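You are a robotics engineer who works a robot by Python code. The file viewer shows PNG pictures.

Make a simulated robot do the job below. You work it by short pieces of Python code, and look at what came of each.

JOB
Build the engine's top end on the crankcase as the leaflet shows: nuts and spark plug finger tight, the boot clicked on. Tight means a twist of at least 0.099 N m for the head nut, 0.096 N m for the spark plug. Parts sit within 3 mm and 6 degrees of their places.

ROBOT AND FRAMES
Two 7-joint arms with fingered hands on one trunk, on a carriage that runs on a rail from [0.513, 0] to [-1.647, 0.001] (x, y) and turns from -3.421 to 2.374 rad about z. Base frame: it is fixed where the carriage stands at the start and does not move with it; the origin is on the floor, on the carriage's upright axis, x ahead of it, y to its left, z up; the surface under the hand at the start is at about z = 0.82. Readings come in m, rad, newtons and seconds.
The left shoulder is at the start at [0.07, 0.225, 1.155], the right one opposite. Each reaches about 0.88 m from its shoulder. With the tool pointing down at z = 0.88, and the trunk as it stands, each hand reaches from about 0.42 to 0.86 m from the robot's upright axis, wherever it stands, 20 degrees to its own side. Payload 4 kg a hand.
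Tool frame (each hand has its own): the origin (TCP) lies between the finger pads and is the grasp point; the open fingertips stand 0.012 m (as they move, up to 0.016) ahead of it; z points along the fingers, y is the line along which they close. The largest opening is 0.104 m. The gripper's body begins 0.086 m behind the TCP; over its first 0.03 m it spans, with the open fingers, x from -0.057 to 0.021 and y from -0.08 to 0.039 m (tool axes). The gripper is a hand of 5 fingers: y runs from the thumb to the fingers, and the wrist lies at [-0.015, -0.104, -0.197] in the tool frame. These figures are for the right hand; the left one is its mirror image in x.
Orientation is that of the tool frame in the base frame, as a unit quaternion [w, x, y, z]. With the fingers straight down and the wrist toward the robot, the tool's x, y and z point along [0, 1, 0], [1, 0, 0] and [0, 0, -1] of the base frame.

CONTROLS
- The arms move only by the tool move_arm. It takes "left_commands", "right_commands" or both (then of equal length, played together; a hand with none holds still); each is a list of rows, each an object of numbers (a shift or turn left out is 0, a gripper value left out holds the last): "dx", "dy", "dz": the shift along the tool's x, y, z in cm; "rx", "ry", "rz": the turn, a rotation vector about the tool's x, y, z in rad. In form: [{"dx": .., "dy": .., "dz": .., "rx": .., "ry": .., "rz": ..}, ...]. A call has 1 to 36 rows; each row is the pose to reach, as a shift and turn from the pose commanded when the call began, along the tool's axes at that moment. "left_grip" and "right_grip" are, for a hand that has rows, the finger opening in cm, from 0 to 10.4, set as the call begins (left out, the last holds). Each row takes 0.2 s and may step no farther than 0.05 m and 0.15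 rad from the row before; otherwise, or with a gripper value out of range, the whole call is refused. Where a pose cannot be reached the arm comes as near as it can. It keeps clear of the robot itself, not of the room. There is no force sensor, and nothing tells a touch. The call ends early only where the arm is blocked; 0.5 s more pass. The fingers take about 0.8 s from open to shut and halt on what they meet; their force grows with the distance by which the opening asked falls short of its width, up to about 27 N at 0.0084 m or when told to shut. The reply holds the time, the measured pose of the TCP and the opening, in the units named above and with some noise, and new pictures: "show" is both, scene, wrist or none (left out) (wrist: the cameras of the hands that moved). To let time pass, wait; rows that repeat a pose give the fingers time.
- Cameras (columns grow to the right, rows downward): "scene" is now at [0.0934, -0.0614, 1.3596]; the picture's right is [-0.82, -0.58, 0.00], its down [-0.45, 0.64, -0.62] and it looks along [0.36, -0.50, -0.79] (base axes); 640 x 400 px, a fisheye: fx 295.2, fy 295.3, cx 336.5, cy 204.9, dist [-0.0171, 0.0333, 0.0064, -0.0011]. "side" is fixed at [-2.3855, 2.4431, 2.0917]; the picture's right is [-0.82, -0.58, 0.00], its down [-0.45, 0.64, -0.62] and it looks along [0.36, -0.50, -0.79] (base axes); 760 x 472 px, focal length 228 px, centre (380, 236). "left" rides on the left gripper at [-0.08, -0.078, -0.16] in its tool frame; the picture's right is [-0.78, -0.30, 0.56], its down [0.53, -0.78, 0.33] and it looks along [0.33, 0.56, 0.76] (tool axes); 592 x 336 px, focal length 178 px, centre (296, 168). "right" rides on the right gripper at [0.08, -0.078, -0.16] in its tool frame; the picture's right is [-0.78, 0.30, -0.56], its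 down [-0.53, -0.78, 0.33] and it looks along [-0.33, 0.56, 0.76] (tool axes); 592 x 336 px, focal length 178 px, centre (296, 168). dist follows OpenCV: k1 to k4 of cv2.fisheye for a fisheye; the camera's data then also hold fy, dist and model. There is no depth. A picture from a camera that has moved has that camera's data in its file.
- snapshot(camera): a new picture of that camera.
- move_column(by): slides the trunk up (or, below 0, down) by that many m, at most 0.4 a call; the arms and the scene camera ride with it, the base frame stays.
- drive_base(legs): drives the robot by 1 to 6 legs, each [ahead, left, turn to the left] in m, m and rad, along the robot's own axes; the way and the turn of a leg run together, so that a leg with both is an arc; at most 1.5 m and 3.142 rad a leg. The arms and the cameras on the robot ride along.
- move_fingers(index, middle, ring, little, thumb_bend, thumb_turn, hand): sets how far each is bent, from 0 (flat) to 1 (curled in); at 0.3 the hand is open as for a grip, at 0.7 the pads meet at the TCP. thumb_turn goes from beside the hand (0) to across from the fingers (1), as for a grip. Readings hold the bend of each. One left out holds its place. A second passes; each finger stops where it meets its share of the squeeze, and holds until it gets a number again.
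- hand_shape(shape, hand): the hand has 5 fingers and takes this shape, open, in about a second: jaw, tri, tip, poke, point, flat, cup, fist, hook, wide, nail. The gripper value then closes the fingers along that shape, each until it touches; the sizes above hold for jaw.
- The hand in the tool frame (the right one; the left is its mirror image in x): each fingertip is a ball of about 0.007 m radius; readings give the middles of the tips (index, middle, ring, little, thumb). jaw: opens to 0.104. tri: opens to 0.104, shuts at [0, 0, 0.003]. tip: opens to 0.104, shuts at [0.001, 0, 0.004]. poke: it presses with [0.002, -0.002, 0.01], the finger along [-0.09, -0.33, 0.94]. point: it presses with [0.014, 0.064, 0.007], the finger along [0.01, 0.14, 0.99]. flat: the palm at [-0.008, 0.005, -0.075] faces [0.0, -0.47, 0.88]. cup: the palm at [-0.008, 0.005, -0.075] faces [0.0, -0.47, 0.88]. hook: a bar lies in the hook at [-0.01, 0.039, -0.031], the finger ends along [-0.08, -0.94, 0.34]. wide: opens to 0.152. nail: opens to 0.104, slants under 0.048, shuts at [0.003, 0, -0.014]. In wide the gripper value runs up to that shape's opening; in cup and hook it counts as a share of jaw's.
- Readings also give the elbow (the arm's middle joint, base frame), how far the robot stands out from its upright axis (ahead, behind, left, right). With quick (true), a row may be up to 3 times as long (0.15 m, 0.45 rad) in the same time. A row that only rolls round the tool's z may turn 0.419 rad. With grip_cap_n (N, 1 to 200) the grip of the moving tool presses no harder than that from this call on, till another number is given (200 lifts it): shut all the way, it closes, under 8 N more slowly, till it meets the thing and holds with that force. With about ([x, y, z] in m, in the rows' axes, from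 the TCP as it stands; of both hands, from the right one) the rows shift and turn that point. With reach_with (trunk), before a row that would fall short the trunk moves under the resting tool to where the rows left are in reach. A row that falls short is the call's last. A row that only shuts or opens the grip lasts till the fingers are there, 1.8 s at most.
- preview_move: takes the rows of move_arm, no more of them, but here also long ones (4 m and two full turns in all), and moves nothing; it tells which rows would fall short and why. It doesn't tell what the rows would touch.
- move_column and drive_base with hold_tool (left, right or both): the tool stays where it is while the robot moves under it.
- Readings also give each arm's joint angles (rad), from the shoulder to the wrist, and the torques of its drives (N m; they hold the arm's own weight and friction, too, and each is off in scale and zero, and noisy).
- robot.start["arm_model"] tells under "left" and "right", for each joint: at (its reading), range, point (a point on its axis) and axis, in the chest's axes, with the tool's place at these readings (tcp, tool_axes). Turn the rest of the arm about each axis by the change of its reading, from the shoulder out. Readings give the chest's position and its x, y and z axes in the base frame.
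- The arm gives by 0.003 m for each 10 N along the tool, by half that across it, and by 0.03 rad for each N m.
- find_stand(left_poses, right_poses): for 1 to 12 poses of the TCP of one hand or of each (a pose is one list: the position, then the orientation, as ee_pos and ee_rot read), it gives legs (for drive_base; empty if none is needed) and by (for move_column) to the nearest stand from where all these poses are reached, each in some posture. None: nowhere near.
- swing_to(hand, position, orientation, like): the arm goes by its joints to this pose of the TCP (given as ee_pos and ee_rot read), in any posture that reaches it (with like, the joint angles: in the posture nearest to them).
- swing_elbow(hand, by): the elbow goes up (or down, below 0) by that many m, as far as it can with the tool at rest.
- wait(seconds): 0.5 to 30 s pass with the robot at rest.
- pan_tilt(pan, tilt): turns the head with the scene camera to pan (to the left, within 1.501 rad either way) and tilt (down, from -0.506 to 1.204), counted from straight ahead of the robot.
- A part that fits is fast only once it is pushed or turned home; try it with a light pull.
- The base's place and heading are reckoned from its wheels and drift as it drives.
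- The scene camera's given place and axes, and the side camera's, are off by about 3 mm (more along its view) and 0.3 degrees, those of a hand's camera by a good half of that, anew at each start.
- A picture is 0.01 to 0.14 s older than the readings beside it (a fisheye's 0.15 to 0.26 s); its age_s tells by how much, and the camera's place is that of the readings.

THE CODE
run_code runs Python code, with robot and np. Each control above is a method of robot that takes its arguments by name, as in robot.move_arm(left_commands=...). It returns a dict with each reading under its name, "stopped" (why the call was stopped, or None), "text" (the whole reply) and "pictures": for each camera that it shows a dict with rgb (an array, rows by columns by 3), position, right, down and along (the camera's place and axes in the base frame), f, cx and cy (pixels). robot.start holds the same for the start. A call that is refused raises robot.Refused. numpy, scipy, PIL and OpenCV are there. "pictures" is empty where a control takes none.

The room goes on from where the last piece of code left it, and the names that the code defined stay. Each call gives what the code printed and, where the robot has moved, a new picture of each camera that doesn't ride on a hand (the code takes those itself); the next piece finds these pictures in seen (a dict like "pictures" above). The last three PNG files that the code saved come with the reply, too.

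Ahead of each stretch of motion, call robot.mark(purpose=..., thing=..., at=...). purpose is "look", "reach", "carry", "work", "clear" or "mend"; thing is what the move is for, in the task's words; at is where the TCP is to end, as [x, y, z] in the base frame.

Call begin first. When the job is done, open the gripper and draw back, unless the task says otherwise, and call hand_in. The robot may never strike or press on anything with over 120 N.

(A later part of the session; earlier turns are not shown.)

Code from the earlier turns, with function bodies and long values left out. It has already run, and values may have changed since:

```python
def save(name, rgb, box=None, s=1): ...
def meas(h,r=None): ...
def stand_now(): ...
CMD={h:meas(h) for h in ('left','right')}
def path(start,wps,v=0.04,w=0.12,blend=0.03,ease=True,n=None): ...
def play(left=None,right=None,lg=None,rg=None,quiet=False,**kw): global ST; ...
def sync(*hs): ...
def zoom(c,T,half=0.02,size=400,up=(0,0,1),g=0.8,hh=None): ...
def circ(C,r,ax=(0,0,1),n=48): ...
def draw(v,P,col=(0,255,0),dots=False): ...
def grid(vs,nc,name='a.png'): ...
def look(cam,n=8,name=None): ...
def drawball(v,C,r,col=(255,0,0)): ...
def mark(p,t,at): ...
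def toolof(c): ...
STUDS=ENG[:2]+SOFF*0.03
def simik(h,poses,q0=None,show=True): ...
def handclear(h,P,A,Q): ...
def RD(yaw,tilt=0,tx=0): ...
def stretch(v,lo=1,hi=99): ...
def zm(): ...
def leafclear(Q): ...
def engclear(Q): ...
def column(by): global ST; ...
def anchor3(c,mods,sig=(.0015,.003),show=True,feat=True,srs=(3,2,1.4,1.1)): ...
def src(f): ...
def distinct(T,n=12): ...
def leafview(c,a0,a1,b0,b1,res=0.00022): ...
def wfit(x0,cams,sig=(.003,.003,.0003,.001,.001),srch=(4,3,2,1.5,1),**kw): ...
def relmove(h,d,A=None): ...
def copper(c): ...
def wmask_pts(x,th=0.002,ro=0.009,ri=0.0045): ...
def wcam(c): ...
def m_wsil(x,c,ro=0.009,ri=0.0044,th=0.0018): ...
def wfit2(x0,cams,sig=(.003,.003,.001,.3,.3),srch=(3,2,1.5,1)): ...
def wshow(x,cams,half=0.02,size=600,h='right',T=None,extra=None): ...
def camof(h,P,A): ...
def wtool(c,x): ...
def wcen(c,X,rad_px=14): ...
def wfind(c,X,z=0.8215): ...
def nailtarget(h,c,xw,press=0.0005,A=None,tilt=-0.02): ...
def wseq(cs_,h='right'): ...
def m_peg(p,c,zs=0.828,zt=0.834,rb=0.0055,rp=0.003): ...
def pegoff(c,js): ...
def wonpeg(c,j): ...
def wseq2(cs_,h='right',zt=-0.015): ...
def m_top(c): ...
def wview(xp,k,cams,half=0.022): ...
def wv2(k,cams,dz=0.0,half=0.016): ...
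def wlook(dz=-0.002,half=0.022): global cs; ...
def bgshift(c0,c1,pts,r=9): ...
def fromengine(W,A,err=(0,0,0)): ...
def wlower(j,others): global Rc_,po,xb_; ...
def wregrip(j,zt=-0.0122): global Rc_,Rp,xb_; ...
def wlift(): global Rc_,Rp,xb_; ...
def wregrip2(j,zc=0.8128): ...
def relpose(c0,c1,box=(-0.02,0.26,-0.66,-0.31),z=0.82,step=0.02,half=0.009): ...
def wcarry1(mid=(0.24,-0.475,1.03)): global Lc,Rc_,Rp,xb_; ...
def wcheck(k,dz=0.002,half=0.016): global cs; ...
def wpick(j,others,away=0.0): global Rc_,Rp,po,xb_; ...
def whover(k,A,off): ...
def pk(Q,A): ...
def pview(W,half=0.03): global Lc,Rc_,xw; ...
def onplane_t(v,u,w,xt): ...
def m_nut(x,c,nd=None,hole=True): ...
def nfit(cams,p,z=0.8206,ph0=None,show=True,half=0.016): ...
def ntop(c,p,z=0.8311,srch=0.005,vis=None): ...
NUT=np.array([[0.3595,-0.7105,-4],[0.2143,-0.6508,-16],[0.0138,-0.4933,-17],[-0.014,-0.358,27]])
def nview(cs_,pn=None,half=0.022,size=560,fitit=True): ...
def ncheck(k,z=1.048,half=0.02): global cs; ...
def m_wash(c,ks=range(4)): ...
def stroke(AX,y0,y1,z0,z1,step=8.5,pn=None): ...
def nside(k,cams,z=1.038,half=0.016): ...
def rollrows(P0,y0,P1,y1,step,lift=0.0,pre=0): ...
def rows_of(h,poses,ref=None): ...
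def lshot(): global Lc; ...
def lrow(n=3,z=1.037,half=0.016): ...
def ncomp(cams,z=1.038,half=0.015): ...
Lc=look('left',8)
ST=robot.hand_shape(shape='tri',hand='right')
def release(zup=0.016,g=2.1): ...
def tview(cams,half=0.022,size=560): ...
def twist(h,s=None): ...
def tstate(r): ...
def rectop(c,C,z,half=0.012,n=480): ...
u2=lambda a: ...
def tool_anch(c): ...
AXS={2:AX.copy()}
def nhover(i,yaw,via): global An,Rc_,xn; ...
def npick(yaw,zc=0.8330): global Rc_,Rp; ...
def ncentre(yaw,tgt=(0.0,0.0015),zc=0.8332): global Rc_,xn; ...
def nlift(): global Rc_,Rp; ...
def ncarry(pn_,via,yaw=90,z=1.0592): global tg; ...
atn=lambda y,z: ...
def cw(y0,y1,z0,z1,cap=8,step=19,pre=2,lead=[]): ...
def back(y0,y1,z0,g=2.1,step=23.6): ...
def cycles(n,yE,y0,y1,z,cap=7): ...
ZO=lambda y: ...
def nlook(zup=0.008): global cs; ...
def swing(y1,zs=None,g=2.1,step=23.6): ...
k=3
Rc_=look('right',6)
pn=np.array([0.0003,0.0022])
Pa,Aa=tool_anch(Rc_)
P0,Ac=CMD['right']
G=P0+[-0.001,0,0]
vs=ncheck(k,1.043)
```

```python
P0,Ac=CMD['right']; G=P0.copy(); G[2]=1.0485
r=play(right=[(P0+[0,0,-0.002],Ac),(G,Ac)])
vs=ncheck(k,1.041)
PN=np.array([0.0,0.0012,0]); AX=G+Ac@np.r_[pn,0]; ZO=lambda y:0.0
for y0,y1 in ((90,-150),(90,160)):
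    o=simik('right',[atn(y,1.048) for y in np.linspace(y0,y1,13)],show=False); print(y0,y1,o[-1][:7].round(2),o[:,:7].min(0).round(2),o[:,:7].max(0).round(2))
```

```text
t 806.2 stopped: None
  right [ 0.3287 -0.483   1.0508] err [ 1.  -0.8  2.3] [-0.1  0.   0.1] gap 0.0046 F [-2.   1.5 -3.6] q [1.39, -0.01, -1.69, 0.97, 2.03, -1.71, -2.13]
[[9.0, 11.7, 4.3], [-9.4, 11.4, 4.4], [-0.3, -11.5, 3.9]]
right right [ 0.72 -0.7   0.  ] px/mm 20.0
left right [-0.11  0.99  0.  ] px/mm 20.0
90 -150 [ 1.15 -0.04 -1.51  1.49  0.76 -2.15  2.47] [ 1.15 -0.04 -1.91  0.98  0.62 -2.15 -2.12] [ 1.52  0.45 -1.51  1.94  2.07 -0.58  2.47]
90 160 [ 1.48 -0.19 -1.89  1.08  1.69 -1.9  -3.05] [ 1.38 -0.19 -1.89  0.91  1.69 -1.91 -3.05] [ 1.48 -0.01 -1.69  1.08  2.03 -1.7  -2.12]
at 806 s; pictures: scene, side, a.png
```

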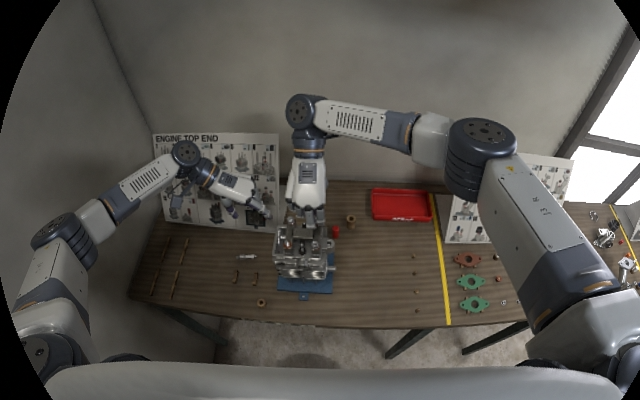

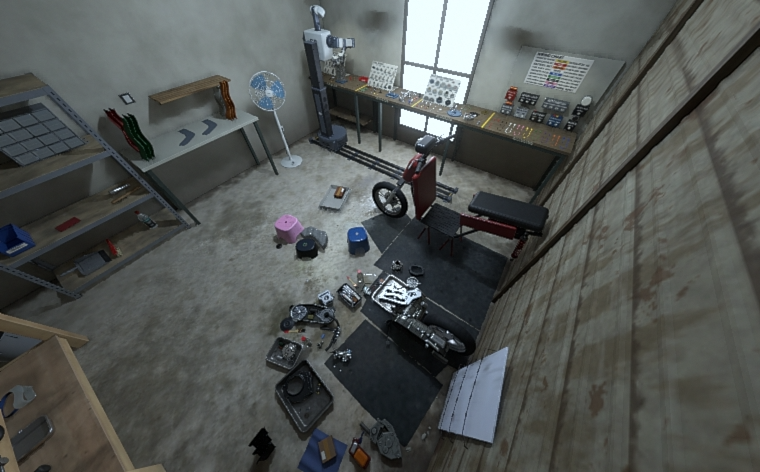

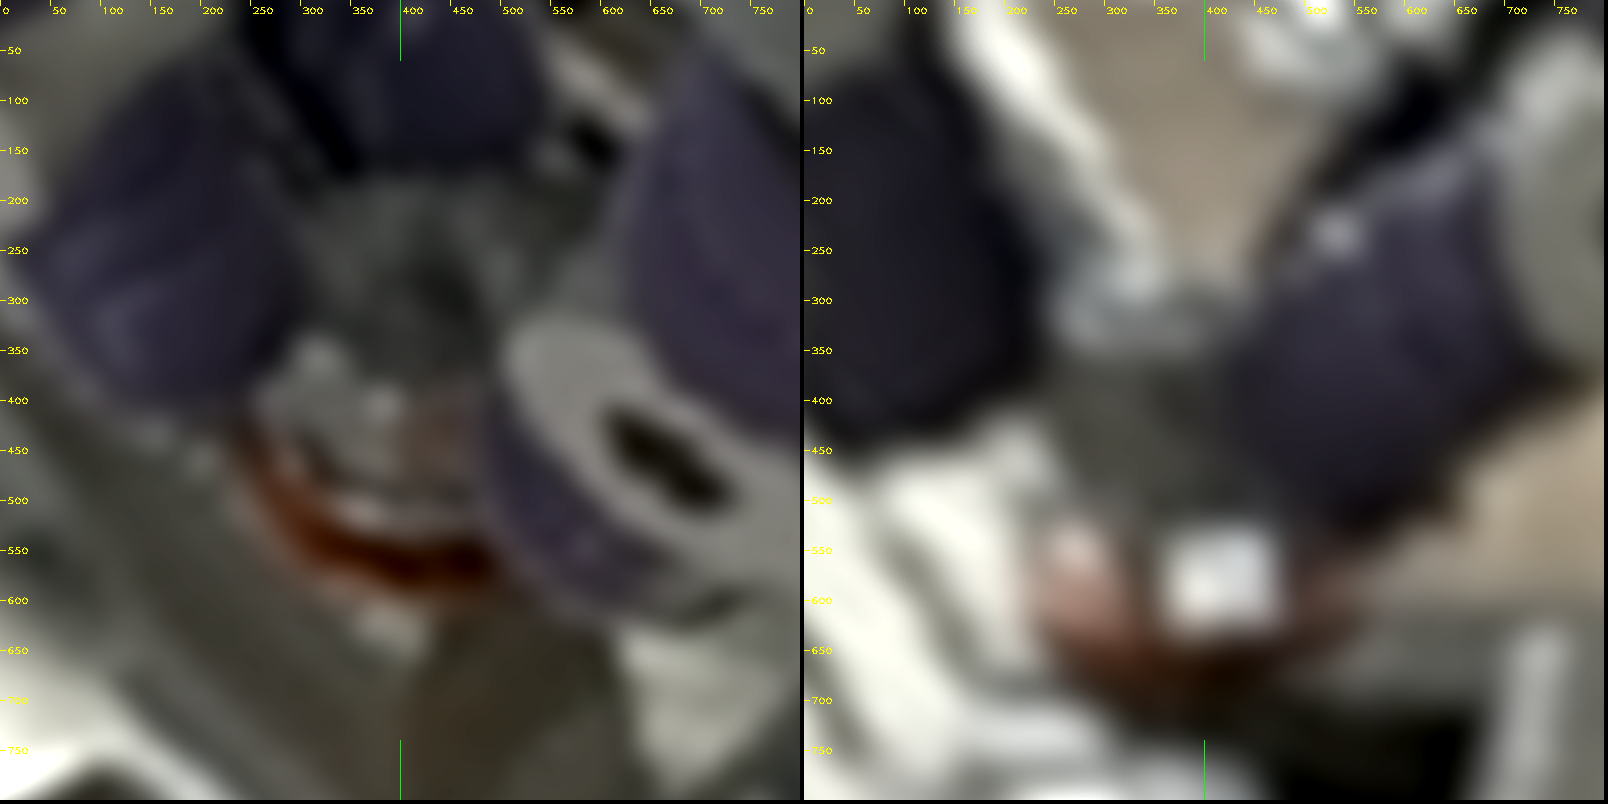

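```python
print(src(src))
import linecache
hits=[]
for fn,v in linecache.cache.items():
    try:
        for ln_ in v[2]:
            if 'ZO=' in ln_ or 'ZSW=' in ln_: hits.append((fn,ln_[:300]))
    except Exception as e: pass
print(hits[-8:])
ys=np.arange(90,-151,-15); o=simik('right',[atn(y,1.048) for y in ys],show=False)
for y,q in zip(ys,o): print(y,q.round(2))
```

```text
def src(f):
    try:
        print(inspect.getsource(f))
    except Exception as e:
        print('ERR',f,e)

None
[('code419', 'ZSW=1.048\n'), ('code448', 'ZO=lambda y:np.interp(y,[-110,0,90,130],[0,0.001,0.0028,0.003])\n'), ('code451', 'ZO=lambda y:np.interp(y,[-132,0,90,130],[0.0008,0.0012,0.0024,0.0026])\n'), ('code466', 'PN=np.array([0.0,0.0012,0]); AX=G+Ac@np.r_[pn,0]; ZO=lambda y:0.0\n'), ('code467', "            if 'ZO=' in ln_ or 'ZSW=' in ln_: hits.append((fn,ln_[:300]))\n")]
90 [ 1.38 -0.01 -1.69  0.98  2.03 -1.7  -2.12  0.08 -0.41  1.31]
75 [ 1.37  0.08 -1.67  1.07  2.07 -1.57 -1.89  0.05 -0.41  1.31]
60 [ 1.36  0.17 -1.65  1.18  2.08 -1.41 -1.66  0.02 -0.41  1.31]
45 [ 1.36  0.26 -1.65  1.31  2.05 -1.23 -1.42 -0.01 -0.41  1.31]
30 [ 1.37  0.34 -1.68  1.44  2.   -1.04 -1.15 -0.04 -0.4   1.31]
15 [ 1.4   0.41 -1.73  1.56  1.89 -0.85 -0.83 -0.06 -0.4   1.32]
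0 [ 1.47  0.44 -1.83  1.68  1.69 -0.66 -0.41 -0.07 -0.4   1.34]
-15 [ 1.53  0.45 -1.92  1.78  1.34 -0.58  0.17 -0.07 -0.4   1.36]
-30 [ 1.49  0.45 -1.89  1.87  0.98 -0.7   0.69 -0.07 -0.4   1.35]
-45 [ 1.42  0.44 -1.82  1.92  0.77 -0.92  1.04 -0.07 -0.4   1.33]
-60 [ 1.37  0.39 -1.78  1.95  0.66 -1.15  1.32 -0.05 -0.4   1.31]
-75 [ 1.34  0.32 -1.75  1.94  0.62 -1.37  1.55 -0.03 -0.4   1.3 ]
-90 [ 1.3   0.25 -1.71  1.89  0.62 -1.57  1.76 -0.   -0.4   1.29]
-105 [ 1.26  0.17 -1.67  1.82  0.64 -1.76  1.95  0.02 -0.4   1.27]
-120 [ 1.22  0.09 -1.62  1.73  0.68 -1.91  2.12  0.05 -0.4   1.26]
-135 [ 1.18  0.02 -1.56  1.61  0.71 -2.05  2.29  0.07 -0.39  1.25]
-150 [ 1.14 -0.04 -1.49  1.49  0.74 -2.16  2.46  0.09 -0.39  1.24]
at 806 s; pictures: none, as the robot has not moved
```

```python
ZO=lambda y:np.interp(y,[-132,0,90,130],[0.0008,0.0012,0.0024,0.0026])
AX=np.array([0.3287,-0.4805,1.0475]); PN=np.array([0.0,0.0018,0]); AXS[3]=AX.copy()
LS=[]; lshot()
r=cw(90,-110,1.0472,1.0466,cap=6,step=14,pre=0); lshot()
PN=np.array([-0.0003,0.0006,0]); z=cycles(1,-110,130,-110,1.0466); lrow(3)
```

```text
809.8 tips [[9.5, 9.7, 4.0], [-8.1, 10.5, 2.7], [-2.0, -9.6, 2.0]] F_t [3.  2.3 1.3] twist -0.019 z 1.0493
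813.3 back None F [-0.9  0.3 -1.2] z 1.051 vs 1.0506
817.4 tips [[8.4, 7.2, 3.7], [-9.3, 7.8, 3.7], [-1.0, -12.3, 3.0]] F_t [-1.2  2.3  2.3] twist -0.045 z 1.0476
at 817 s; pictures: scene, side, a.png
```

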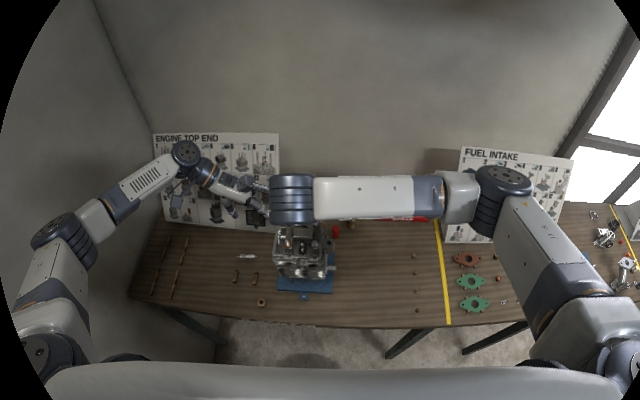

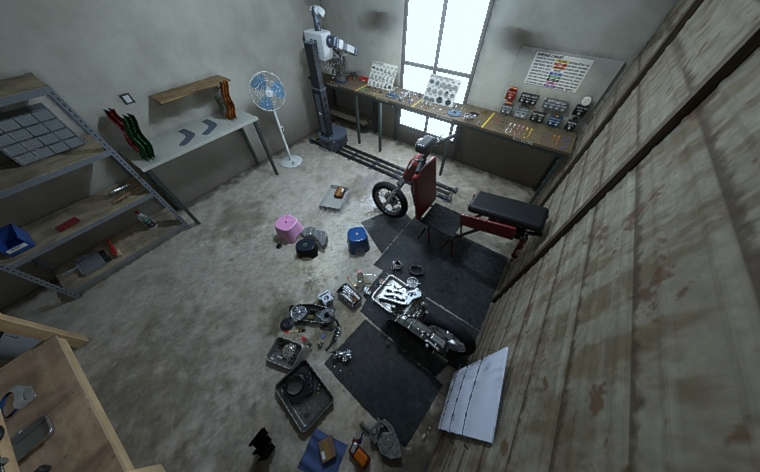

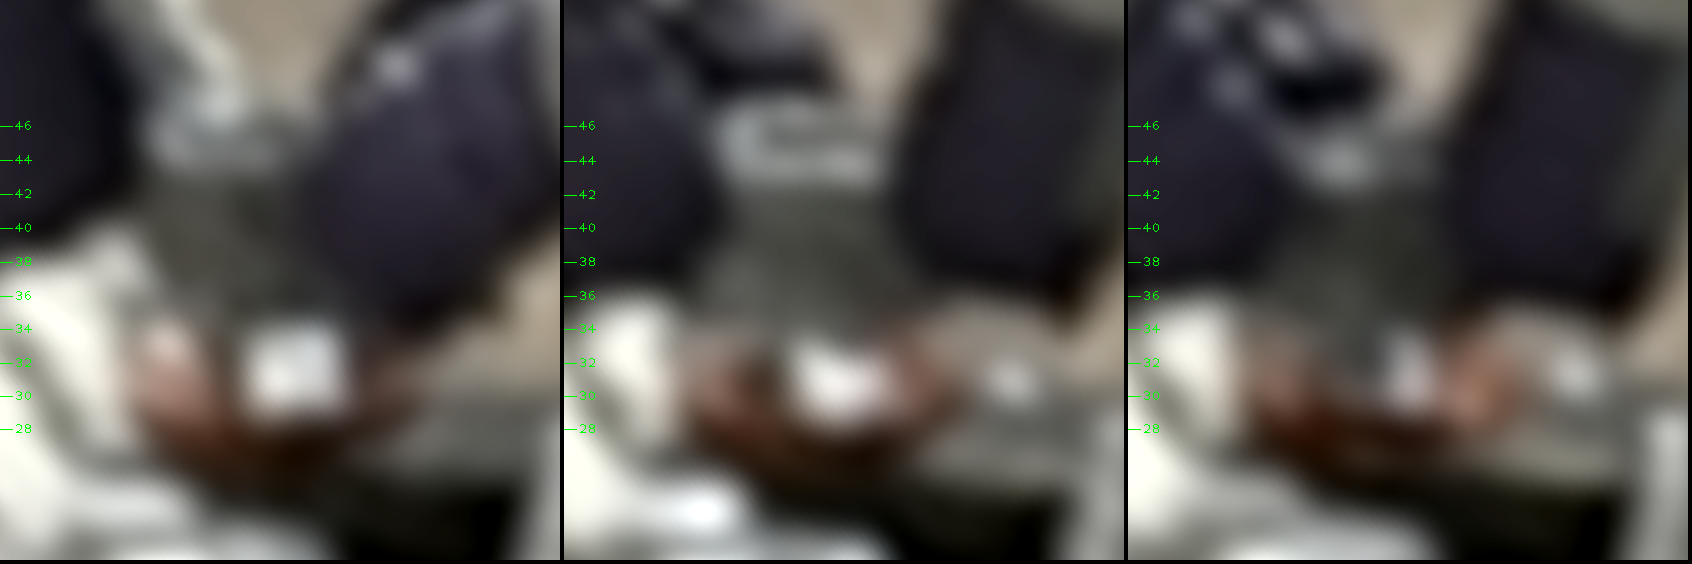

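```python
z=cycles(3,-110,130,-110,z); print(z); lrow(3)
```

```text
820.8 back None F [-0.2  0.4 -0.4] z 1.0499 vs 1.0506
824.8 tips [[8.9, 9.0, 3.9], [-8.6, 8.7, 3.0], [-0.6, -11.0, 1.8]] F_t [0.1 1.6 0.7] twist -0.03 z 1.0465
828.2 back None F [-0.4 -0.4 -1.1] z 1.051 vs 1.0506
832.1 tips [[7.7, 6.8, 3.3], [-9.5, 11.3, 2.8], [-1.1, -12.1, 1.5]] F_t [0.1 2.3 0.8] twist 0.051 z 1.0458
835.3 back None F [-0.2 -0.2 -0.5] z 1.0518 vs 1.0506
839.3 tips [[8.9, 7.9, 3.3], [-9.0, 11.0, 3.6], [-2.2, -10.6, 1.3]] F_t [0.6 3.7 0.4] twist -0.001 z 1.0454
1.043266666666667
at 839 s; pictures: scene, side, a.png
```

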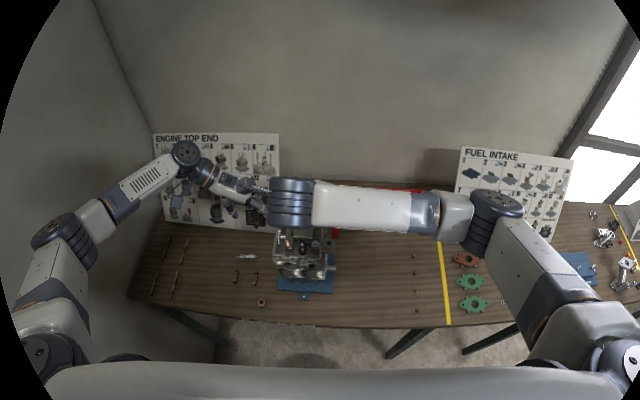

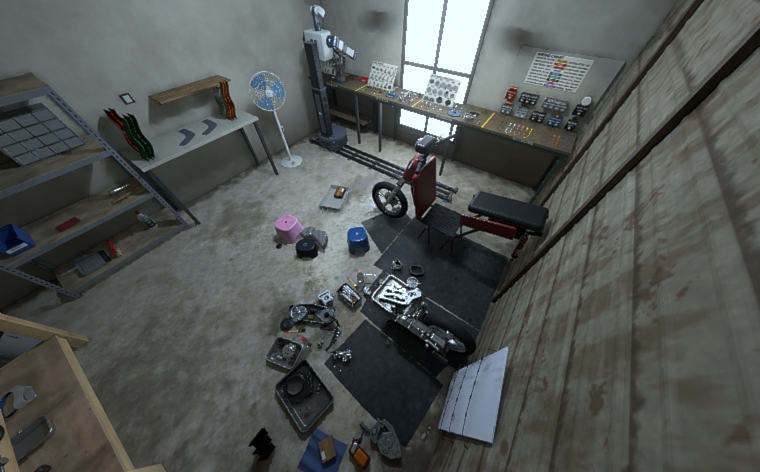

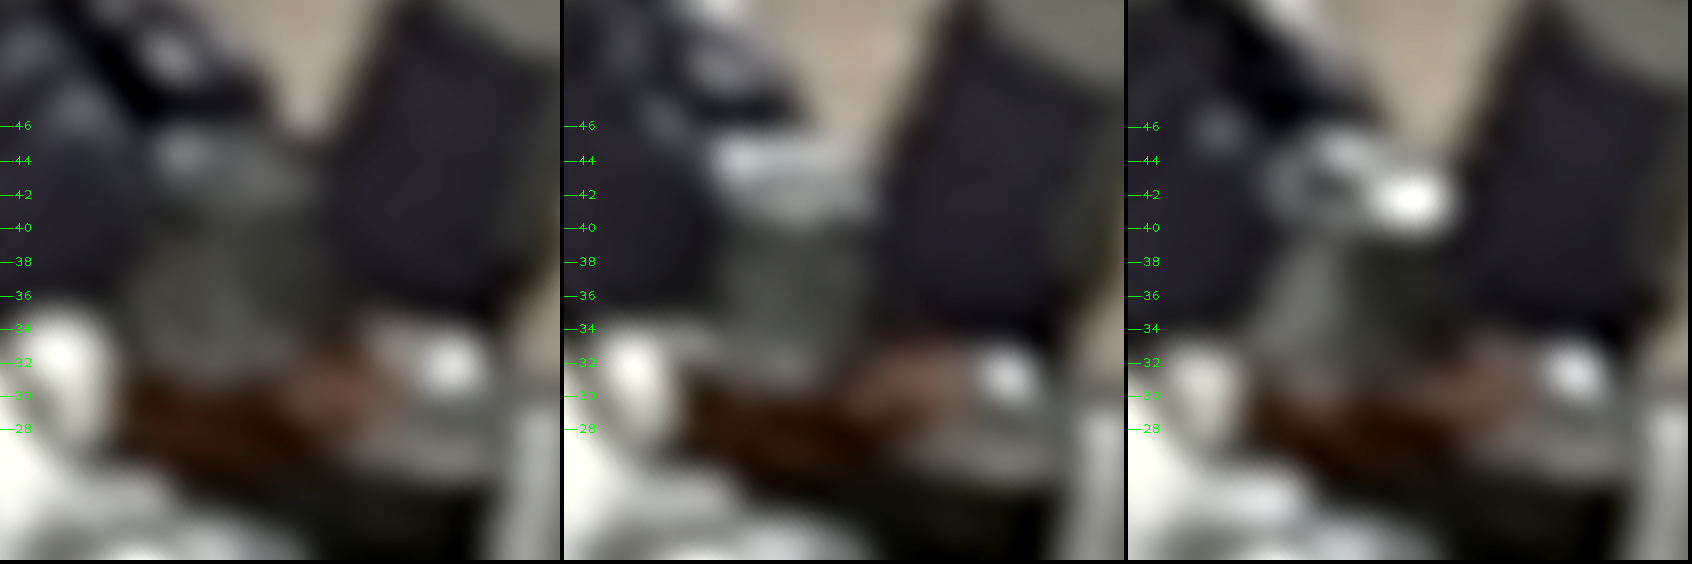

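```python
z=cycles(1,-110,130,-110,z-0.0003); print(z); print(ST['right_joint angles'])
Rc_=look('right',10)
r=back(-110,130,z); lshot(); Rc_=look('right',12); anchor3(Rc_,m_top(Rc_)+m_wash(Rc_),show=False); save('b.png',rectop(Rc_,STUDS[k],1.0408,n=400)); lrow(3)
```

```text
842.5 back None F [-0.4 -0.3 -0.4] z 1.0505 vs 1.0506
846.4 tips [[8.0, 7.2, 2.3], [-8.9, 8.1, 4.0], [-1.2, -11.4, 3.5]] F_t [1.2 4.  0.3] twist -0.046 z 1.0434
1.0421333333333338
[1.045, 0.138, -1.457, 1.782, 0.433, -1.906, 1.812]
849.7 back None F [-0.5 -0.  -0.4] z 1.0502 vs 1.0506
at 850 s; pictures: scene, side, b.png, a.png
```

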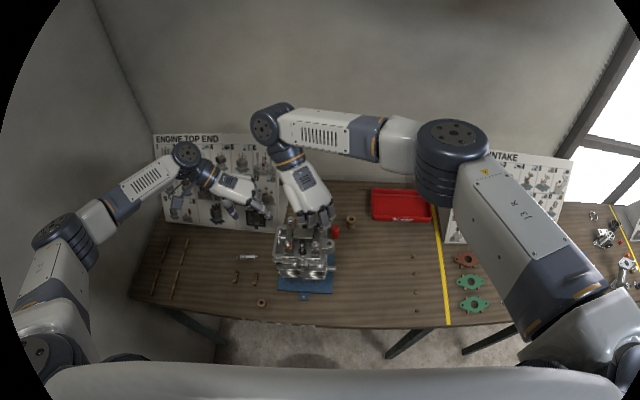

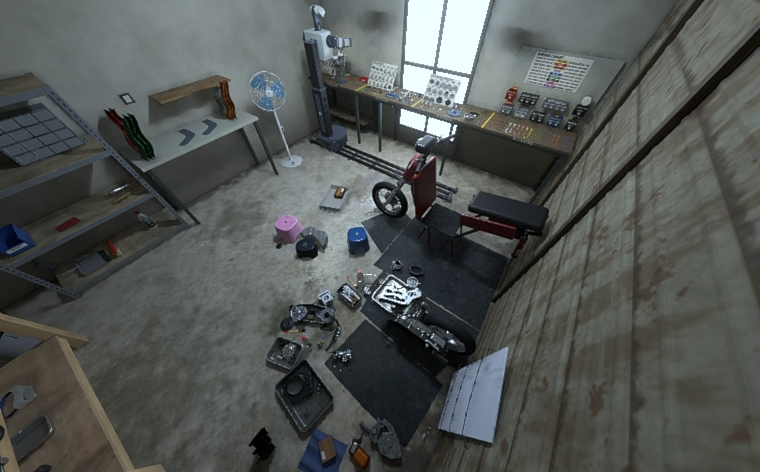

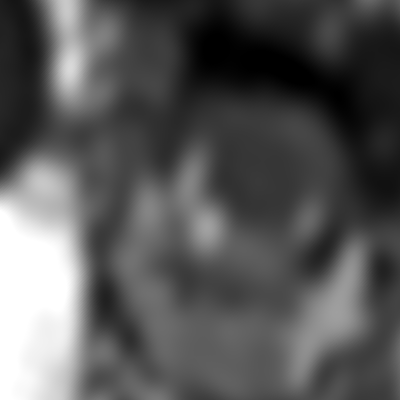

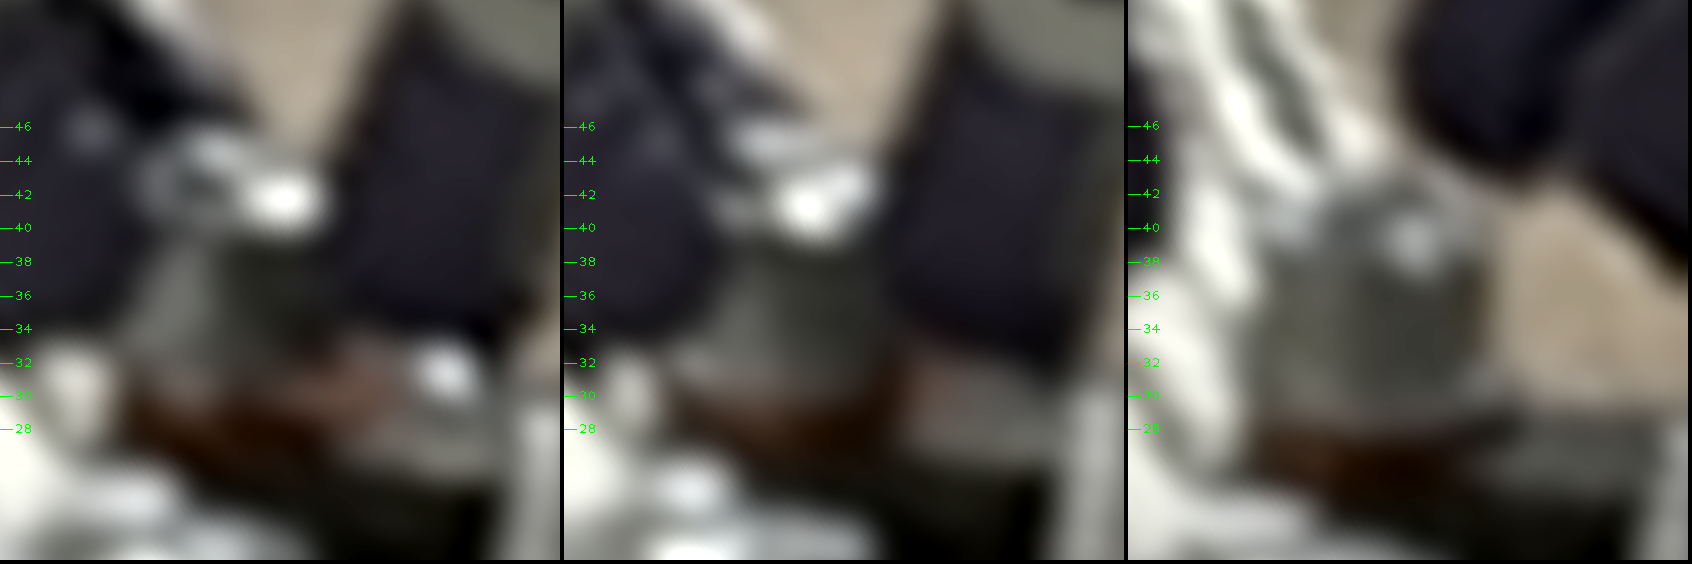

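```python
r=cw(130,40,1.0421,1.0419,cap=7,pre=3,step=16); lshot(); R1=look('right',8)
v1=stretch(zoom(R1,np.r_[STUDS[k],1.038],0.02,560),0.5,99.7); v2=stretch(zoom(Lc,np.r_[STUDS[k],1.038],0.02,560),0.5,99.7); grid([v1,v2],2,'a.png')
```

```text
852.1 tips [[8.5, 9.9, 4.4], [-9.2, 9.0, 4.0], [-0.4, -12.0, 3.4]] F_t [-1.8  0.8 -0.5] twist -0.113 z 1.0453
at 852 s; pictures: scene, side, a.png
```

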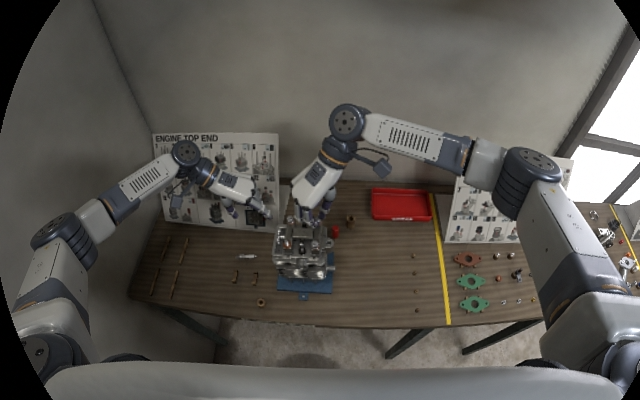

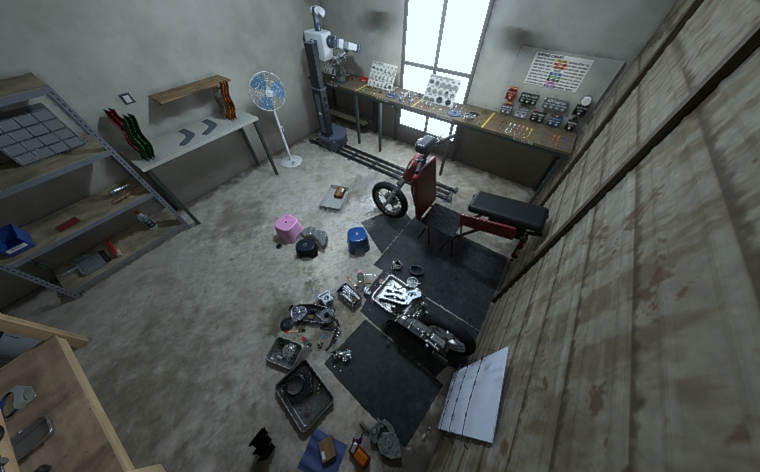

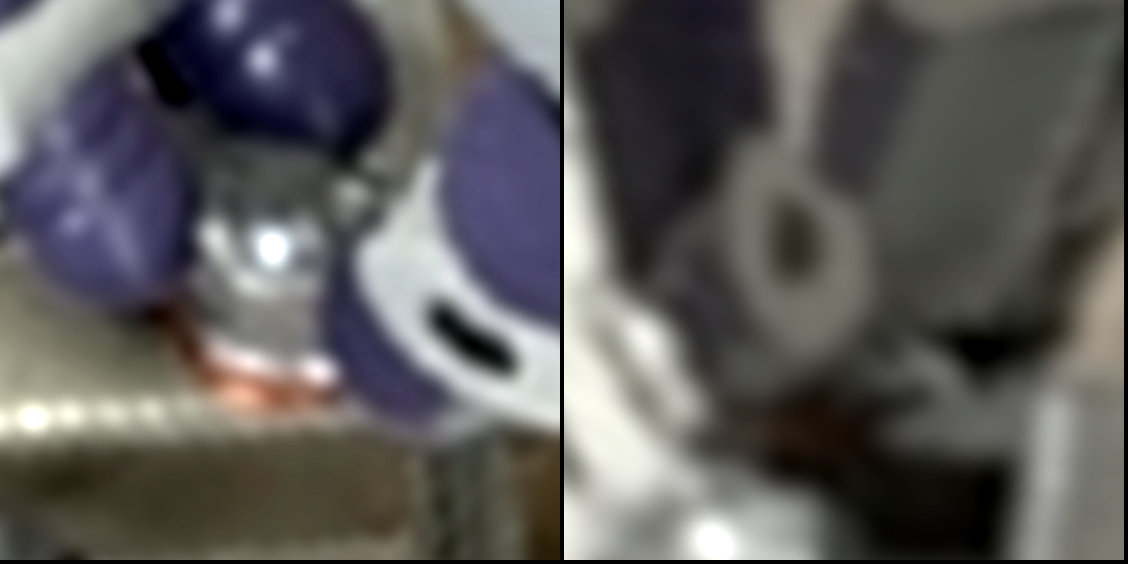

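```python
r=cw(40,-50,1.0419,1.0416,cap=7,pre=0,step=16); lshot(); R2=look('right',8)
v1=stretch(zoom(R2,np.r_[STUDS[k],1.038],0.02,560),0.5,99.7); v2=stretch(zoom(Lc,np.r_[STUDS[k],1.038],0.02,560),0.5,99.7); grid([v1,v2],2,'a.png')
```

```text
853.9 tips [[9.4, 8.1, 3.0], [-8.7, 7.6, 4.2], [-1.7, -10.0, 2.6]] F_t [1.  2.  0.8] twist 0.023 z 1.0433
at 854 s; pictures: scene, side, a.png
```

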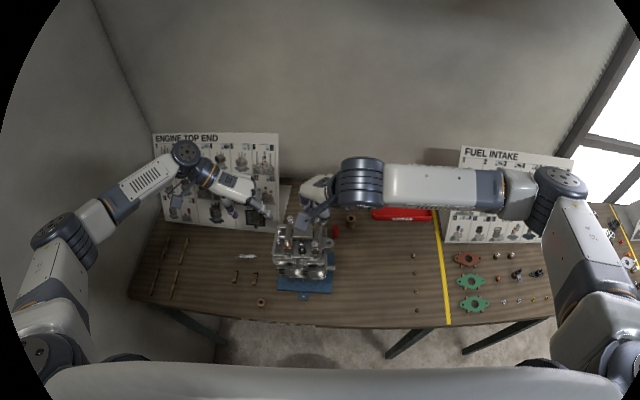

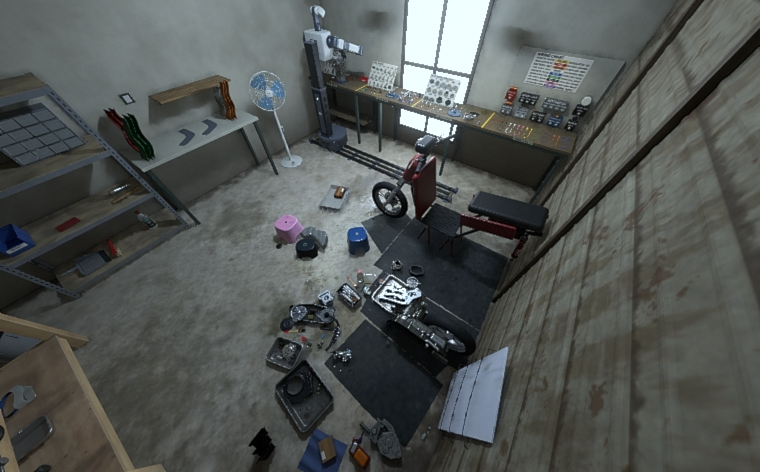

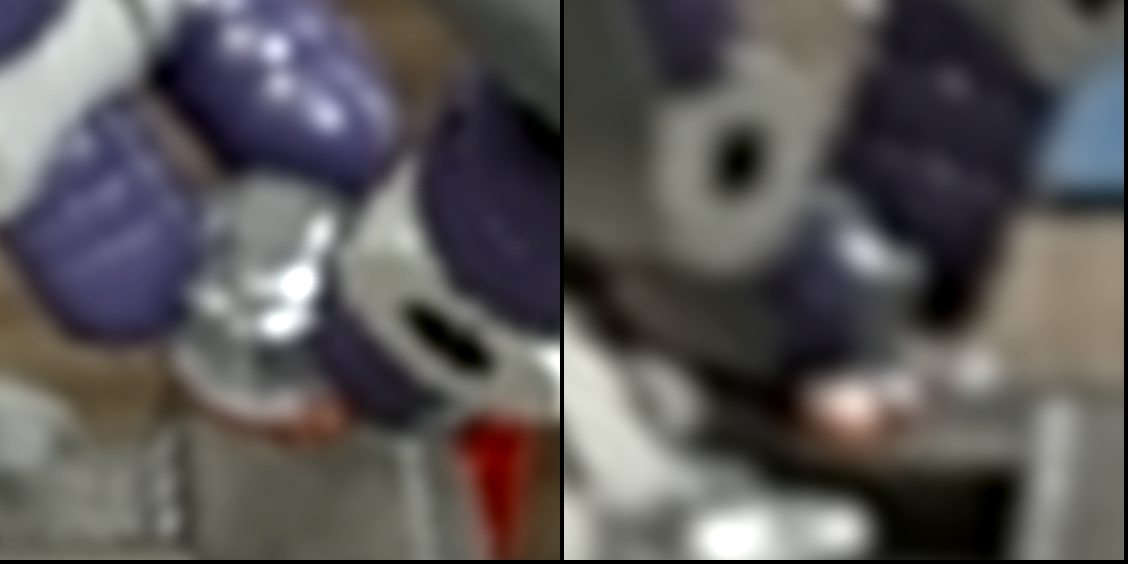

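```python
r=cw(-50,-80,1.0416,1.0415,cap=7,pre=0,step=10); R3=look('right',8)
mark('clear','head nut',CMD['right'][0]+[0,0,0.012]); nlook(0.012)
```

```text
855.1 tips [[7.8, 8.3, 2.6], [-9.9, 6.3, 1.9], [0.7, -11.5, 1.7]] F_t [3.6 3.5 1.4] twist 0.073 z 1.044
at 856 s; pictures: scene, side, a.png, b.png
```

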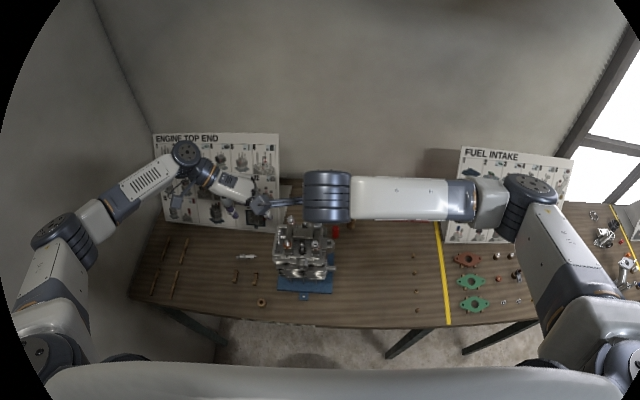

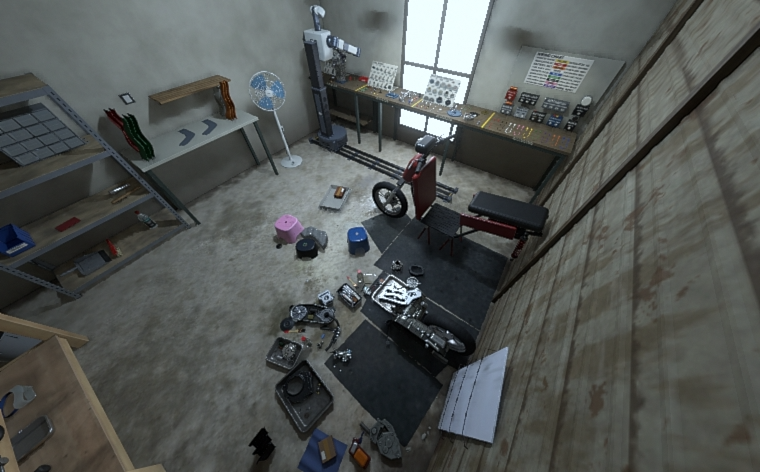

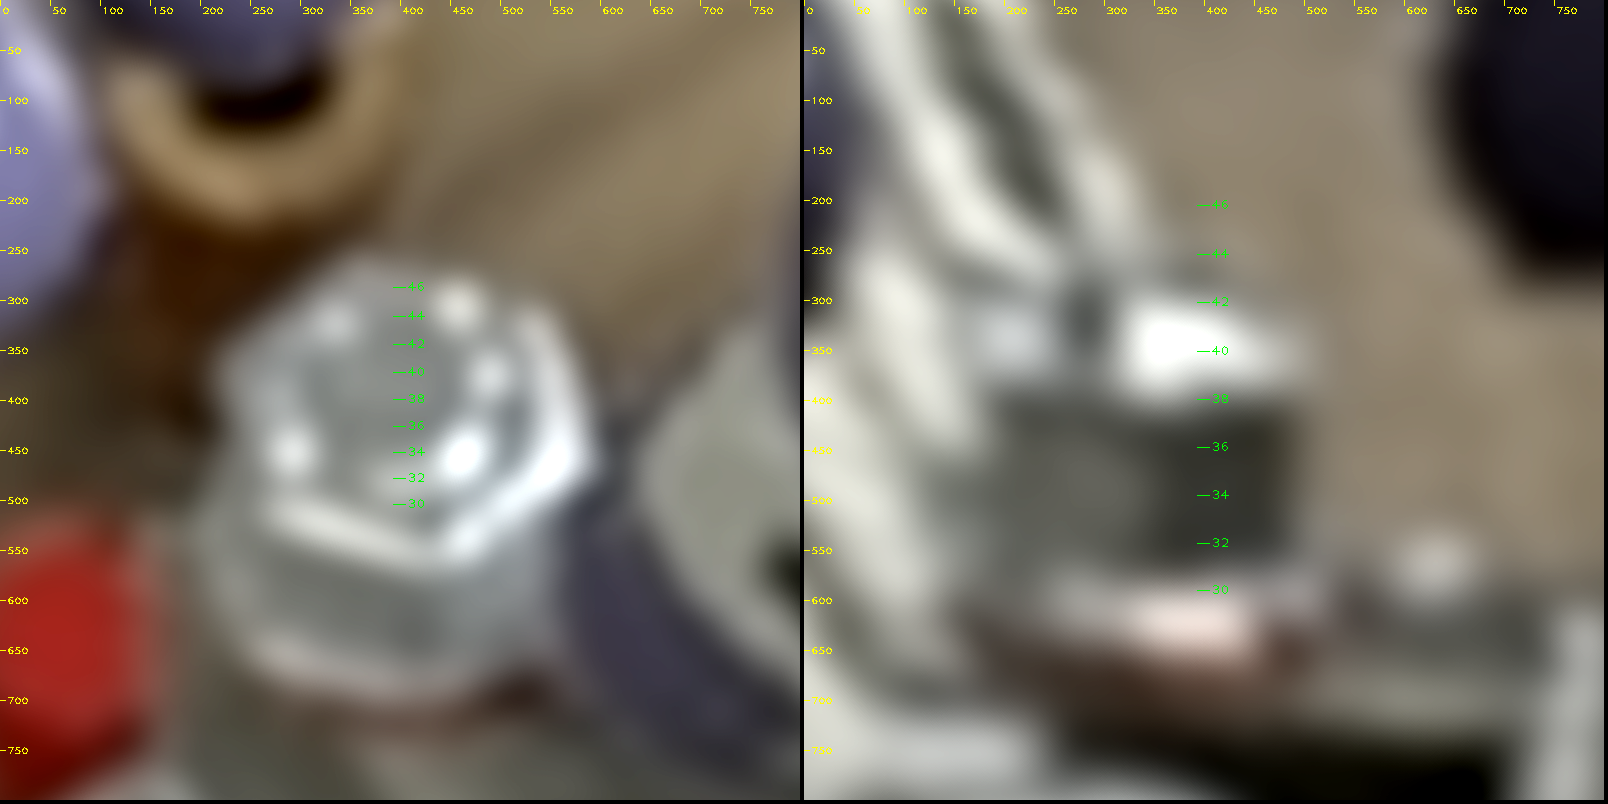

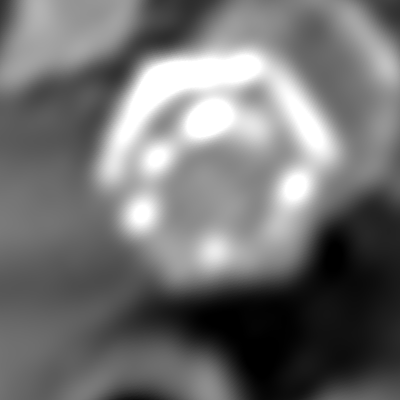

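```python
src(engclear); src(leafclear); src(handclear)
PH={2:9.5,1:6.5,3:5.5}
for yaw in (-64,-4):
    An=RD(yaw); Hn=np.r_[NUT[0,:2],0.850]
    wps=[(np.array([0.332,-0.50,1.085]),RD(-78)),(np.array([0.352,-0.66,1.04]),RD((yaw-78)/2)),(Hn+[0.004,0,0.07],An),(Hn,An),(Hn-[0,0,0.017],An)]
    pr=path(CMD['right'],wps,0.045,0.14,0.025); o=simik('right',pr,show=False); print(yaw,len(pr),o[:,:7].min(0).round(2),o[:,:7].max(0).round(2),o[-1].round(2))
```

```text
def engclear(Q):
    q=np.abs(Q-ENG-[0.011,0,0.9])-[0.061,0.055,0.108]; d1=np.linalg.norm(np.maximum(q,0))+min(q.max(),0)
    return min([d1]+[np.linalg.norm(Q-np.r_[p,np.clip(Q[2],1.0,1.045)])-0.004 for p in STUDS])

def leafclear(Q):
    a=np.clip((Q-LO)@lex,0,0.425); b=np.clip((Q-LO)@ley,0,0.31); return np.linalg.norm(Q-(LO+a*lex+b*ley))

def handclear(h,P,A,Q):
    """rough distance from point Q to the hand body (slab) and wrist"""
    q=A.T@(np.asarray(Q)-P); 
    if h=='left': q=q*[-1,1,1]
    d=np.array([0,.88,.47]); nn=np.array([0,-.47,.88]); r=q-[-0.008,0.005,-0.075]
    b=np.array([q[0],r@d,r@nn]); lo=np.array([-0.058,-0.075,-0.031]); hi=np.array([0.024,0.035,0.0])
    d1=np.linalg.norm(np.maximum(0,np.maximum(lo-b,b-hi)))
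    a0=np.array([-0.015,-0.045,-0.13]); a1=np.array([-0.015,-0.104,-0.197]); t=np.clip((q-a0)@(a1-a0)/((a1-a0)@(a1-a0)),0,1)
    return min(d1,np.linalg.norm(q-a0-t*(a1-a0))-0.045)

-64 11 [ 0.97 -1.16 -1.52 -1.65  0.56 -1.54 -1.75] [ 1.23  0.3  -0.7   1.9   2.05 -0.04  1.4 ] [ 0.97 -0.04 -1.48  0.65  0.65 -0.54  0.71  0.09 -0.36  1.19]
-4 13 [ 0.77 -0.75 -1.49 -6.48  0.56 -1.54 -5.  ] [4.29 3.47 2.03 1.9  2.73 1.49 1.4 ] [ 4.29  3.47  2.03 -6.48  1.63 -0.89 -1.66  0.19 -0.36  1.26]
at 856 s; pictures: none, as the robot has not moved
```

```python
yaw=-64; An=RD(yaw); Hn=np.r_[NUT[0,:2],0.850]
wps=[(np.array([0.332,-0.50,1.085]),RD(-78)),(np.array([0.352,-0.66,1.04]),RD((yaw-78)/2)),(Hn+[0.004,0,0.07],An),(Hn,An),(Hn-[0,0,0.017],An)]
pr=path(CMD['right'],wps,0.015,0.05,0.025); o=simik('right',pr,show=False)
for p,q in list(zip(pr,o))[::2]: print(p[0].round(3),q.round(2))
print(ST['chest position'] if 'chest position' in ST else [kk for kk in ST], stand_now()[0])
```

```text
[ 0.33  -0.484  1.061] [ 1.15  0.3  -1.51  1.92  0.53 -1.55  1.43 -0.02 -0.38  1.24]
[ 0.332 -0.503  1.077] [ 1.19  0.3  -1.48  1.88  0.58 -1.52  1.37 -0.02 -0.39  1.26]
[ 0.335 -0.527  1.077] [ 1.21  0.29 -1.47  1.79  0.61 -1.45  1.3  -0.02 -0.39  1.26]
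[ 0.339 -0.555  1.069] [ 1.21  0.28 -1.47  1.69  0.63 -1.37  1.22 -0.02 -0.39  1.26]
[ 0.342 -0.583  1.062] [ 1.22  0.25 -1.47  1.57  0.65 -1.28  1.15 -0.01 -0.39  1.26]
[ 0.346 -0.611  1.054] [ 1.22  0.22 -1.47  1.45  0.67 -1.2   1.07  0.   -0.4   1.26]
[ 0.349 -0.639  1.046] [ 1.23  0.18 -1.46  1.31  0.71 -1.12  0.98  0.02 -0.4   1.26]
[ 0.352 -0.66   1.031] [ 1.22  0.13 -1.46  1.17  0.74 -1.03  0.89  0.03 -0.4   1.26]
[ 0.355 -0.674  1.007] [ 1.19  0.09 -1.47  1.05  0.76 -0.95  0.81  0.05 -0.4   1.25]
[ 0.358 -0.685  0.98 ] [ 1.17  0.04 -1.48  0.91  0.78 -0.85  0.73  0.07 -0.39  1.24]
[ 0.36  -0.696  0.954] [ 1.14 -0.03 -1.48  0.73  0.84 -0.75  0.6   0.09 -0.39  1.24]
[ 0.362 -0.706  0.927] [ 1.11 -0.13 -1.45  0.5   0.93 -0.64  0.42  0.12 -0.38  1.23]
[ 0.362 -0.71   0.898] [ 1.09 -0.35 -1.4   0.03  1.2  -0.49  0.02  0.19 -0.35  1.23]
[ 0.361 -0.71   0.869] [ 1.12 -0.21 -2.09  0.3   1.64 -0.41  0.31  0.15 -0.37  1.22]
[ 0.36 -0.71  0.84] [ 1.26  4.47 -6.18  9.93 -4.26 -2.32 11.33  0.37  0.01  1.42]
[0.2688, 0.0006, 1.3768] [0.2688 0.0006 1.3768]
at 856 s; pictures: none, as the robot has not moved
```

```python
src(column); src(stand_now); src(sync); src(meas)
def sim_shift(h,pose,dz,q0=None):
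    P,A=pose; return simik(h,[(P+[0,0,dz*s],A) for s in np.linspace(0,1,6)],q0=q0,show=False)
o=sim_shift('left',CMD['left'],0.12); print(o[0].round(2),o[-1].round(2))
An=RD(-64); H1=np.r_[NUT[0,:2],0.970]
wps=[(np.array([0.332,-0.50,1.085]),RD(-78)),(np.array([0.352,-0.66,1.04]),RD(-70)),(H1,An)]
pr=path(CMD['right'],wps,0.045,0.14,0.025); o=simik('right',pr+[(H1-[0,0,0.017],An)],show=False); print(len(pr),o[-2].round(2),o[-1].round(2))
# stroke range at stud A at this height
q=None; qs=ST['right_joint angles']; P0,Ac=CMD['right']
for ys in (np.arange(-80,-151,-10),np.arange(-80,181,20)):
    pr_=path(CMD['right'],[(np.r_[STUDS[0],1.05],RD(-80))],0.02,0.1)+[(np.r_[STUDS[0],1.05],RD(y)) for y in ys]
    o=simik('right',pr_,show=False)[-len(ys):]
    for y,q in zip(ys,o): print(y,q.round(2))
```

```text
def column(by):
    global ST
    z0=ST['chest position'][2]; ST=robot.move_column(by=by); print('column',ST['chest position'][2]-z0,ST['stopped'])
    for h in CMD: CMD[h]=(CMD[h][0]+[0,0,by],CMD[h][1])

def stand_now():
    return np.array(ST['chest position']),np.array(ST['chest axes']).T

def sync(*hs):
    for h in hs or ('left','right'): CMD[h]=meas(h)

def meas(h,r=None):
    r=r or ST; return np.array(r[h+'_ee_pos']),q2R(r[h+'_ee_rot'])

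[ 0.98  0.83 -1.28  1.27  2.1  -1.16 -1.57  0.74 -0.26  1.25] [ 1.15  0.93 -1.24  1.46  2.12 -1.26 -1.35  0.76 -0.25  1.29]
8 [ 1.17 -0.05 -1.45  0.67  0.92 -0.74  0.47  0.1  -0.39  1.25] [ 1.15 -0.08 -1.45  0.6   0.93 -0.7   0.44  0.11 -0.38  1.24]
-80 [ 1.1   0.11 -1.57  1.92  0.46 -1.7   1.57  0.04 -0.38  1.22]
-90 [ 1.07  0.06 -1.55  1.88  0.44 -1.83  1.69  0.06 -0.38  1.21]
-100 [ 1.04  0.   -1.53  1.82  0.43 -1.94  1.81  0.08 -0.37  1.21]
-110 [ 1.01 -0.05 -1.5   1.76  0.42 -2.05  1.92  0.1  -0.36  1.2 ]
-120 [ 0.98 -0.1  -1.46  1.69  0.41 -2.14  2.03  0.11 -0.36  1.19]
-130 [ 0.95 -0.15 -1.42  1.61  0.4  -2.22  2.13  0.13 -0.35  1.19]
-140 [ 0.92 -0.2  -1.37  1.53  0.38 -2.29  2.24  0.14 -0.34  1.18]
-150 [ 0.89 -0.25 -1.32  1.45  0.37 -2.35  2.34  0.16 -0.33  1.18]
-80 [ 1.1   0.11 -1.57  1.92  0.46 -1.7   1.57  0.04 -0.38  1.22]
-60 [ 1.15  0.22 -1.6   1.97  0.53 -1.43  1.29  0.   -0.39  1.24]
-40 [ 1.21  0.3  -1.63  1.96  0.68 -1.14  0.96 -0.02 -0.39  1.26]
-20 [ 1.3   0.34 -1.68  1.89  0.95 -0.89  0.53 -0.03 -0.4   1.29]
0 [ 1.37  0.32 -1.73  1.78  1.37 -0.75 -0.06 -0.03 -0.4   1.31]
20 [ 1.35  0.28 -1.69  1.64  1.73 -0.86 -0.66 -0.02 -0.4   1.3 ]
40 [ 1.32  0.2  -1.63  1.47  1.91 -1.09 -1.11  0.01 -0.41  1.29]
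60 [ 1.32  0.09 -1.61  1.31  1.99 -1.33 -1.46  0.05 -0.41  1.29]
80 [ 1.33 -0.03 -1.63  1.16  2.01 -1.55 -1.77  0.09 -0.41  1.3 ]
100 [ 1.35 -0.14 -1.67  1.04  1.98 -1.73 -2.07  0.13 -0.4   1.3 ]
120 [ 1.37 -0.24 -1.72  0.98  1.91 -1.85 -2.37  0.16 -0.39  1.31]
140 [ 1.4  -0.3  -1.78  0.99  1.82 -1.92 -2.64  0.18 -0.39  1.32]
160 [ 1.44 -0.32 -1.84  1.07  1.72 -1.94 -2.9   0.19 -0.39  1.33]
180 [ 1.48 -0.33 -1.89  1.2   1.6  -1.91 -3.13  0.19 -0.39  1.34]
at 856 s; pictures: none, as the robot has not moved
```

```python
mark('reach','head nut',np.r_[NUT[0,:2],0.833])
r=play(right=pr,rg=2.8)
if not r['stopped']:
    z0=ST['chest position'][2]; ST=robot.move_column(by=-0.12,hold_tool='left'); dz=ST['chest position'][2]-z0; print(dz,ST['stopped'],ST['right_ee_pos'],ST['left_ee_pos'],CMD['left'][0])
    CMD['right']=(CMD['right'][0]+[0,0,-0.12],CMD['right'][1])
    Rc_=look('right',8); xn=ntop(Rc_,NUT[0,:2],0.8308); P,A=toolof(Rc_); print(xn,np.degrees(xn[3]),(A.T@(xn[:3]-P)*1000).round(1))
    v=stretch(zoom(Rc_,xn[:3]+[0,0,0.012],0.04,500),0.5,99.7); draw(v,m_nut(xn,Rc_)[0],dots=True); save('a.png',v['rgb'])
```

```text
t 858.4 stopped: None
  right [ 0.3583 -0.714   0.9709] err [-1.2 -3.5  0.9] [0.1 0.1 0. ] gap 0.0268 F [ 0.2 -0.9 -1.6] q [1.17, -0.06, -1.44, 0.65, 0.93, -0.74, 0.46]
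-0.12160000000000015 None [0.3596, -0.7133, 0.8515] [0.5034, -0.5253, 0.9792] [ 0.505 -0.525  0.98 ]
[ 0.3581 -0.7121  0.8206 -0.0671] -3.8418852759438247 [ 0.3 -1.  31.5]
at 861 s; pictures: scene, side, a.png
```

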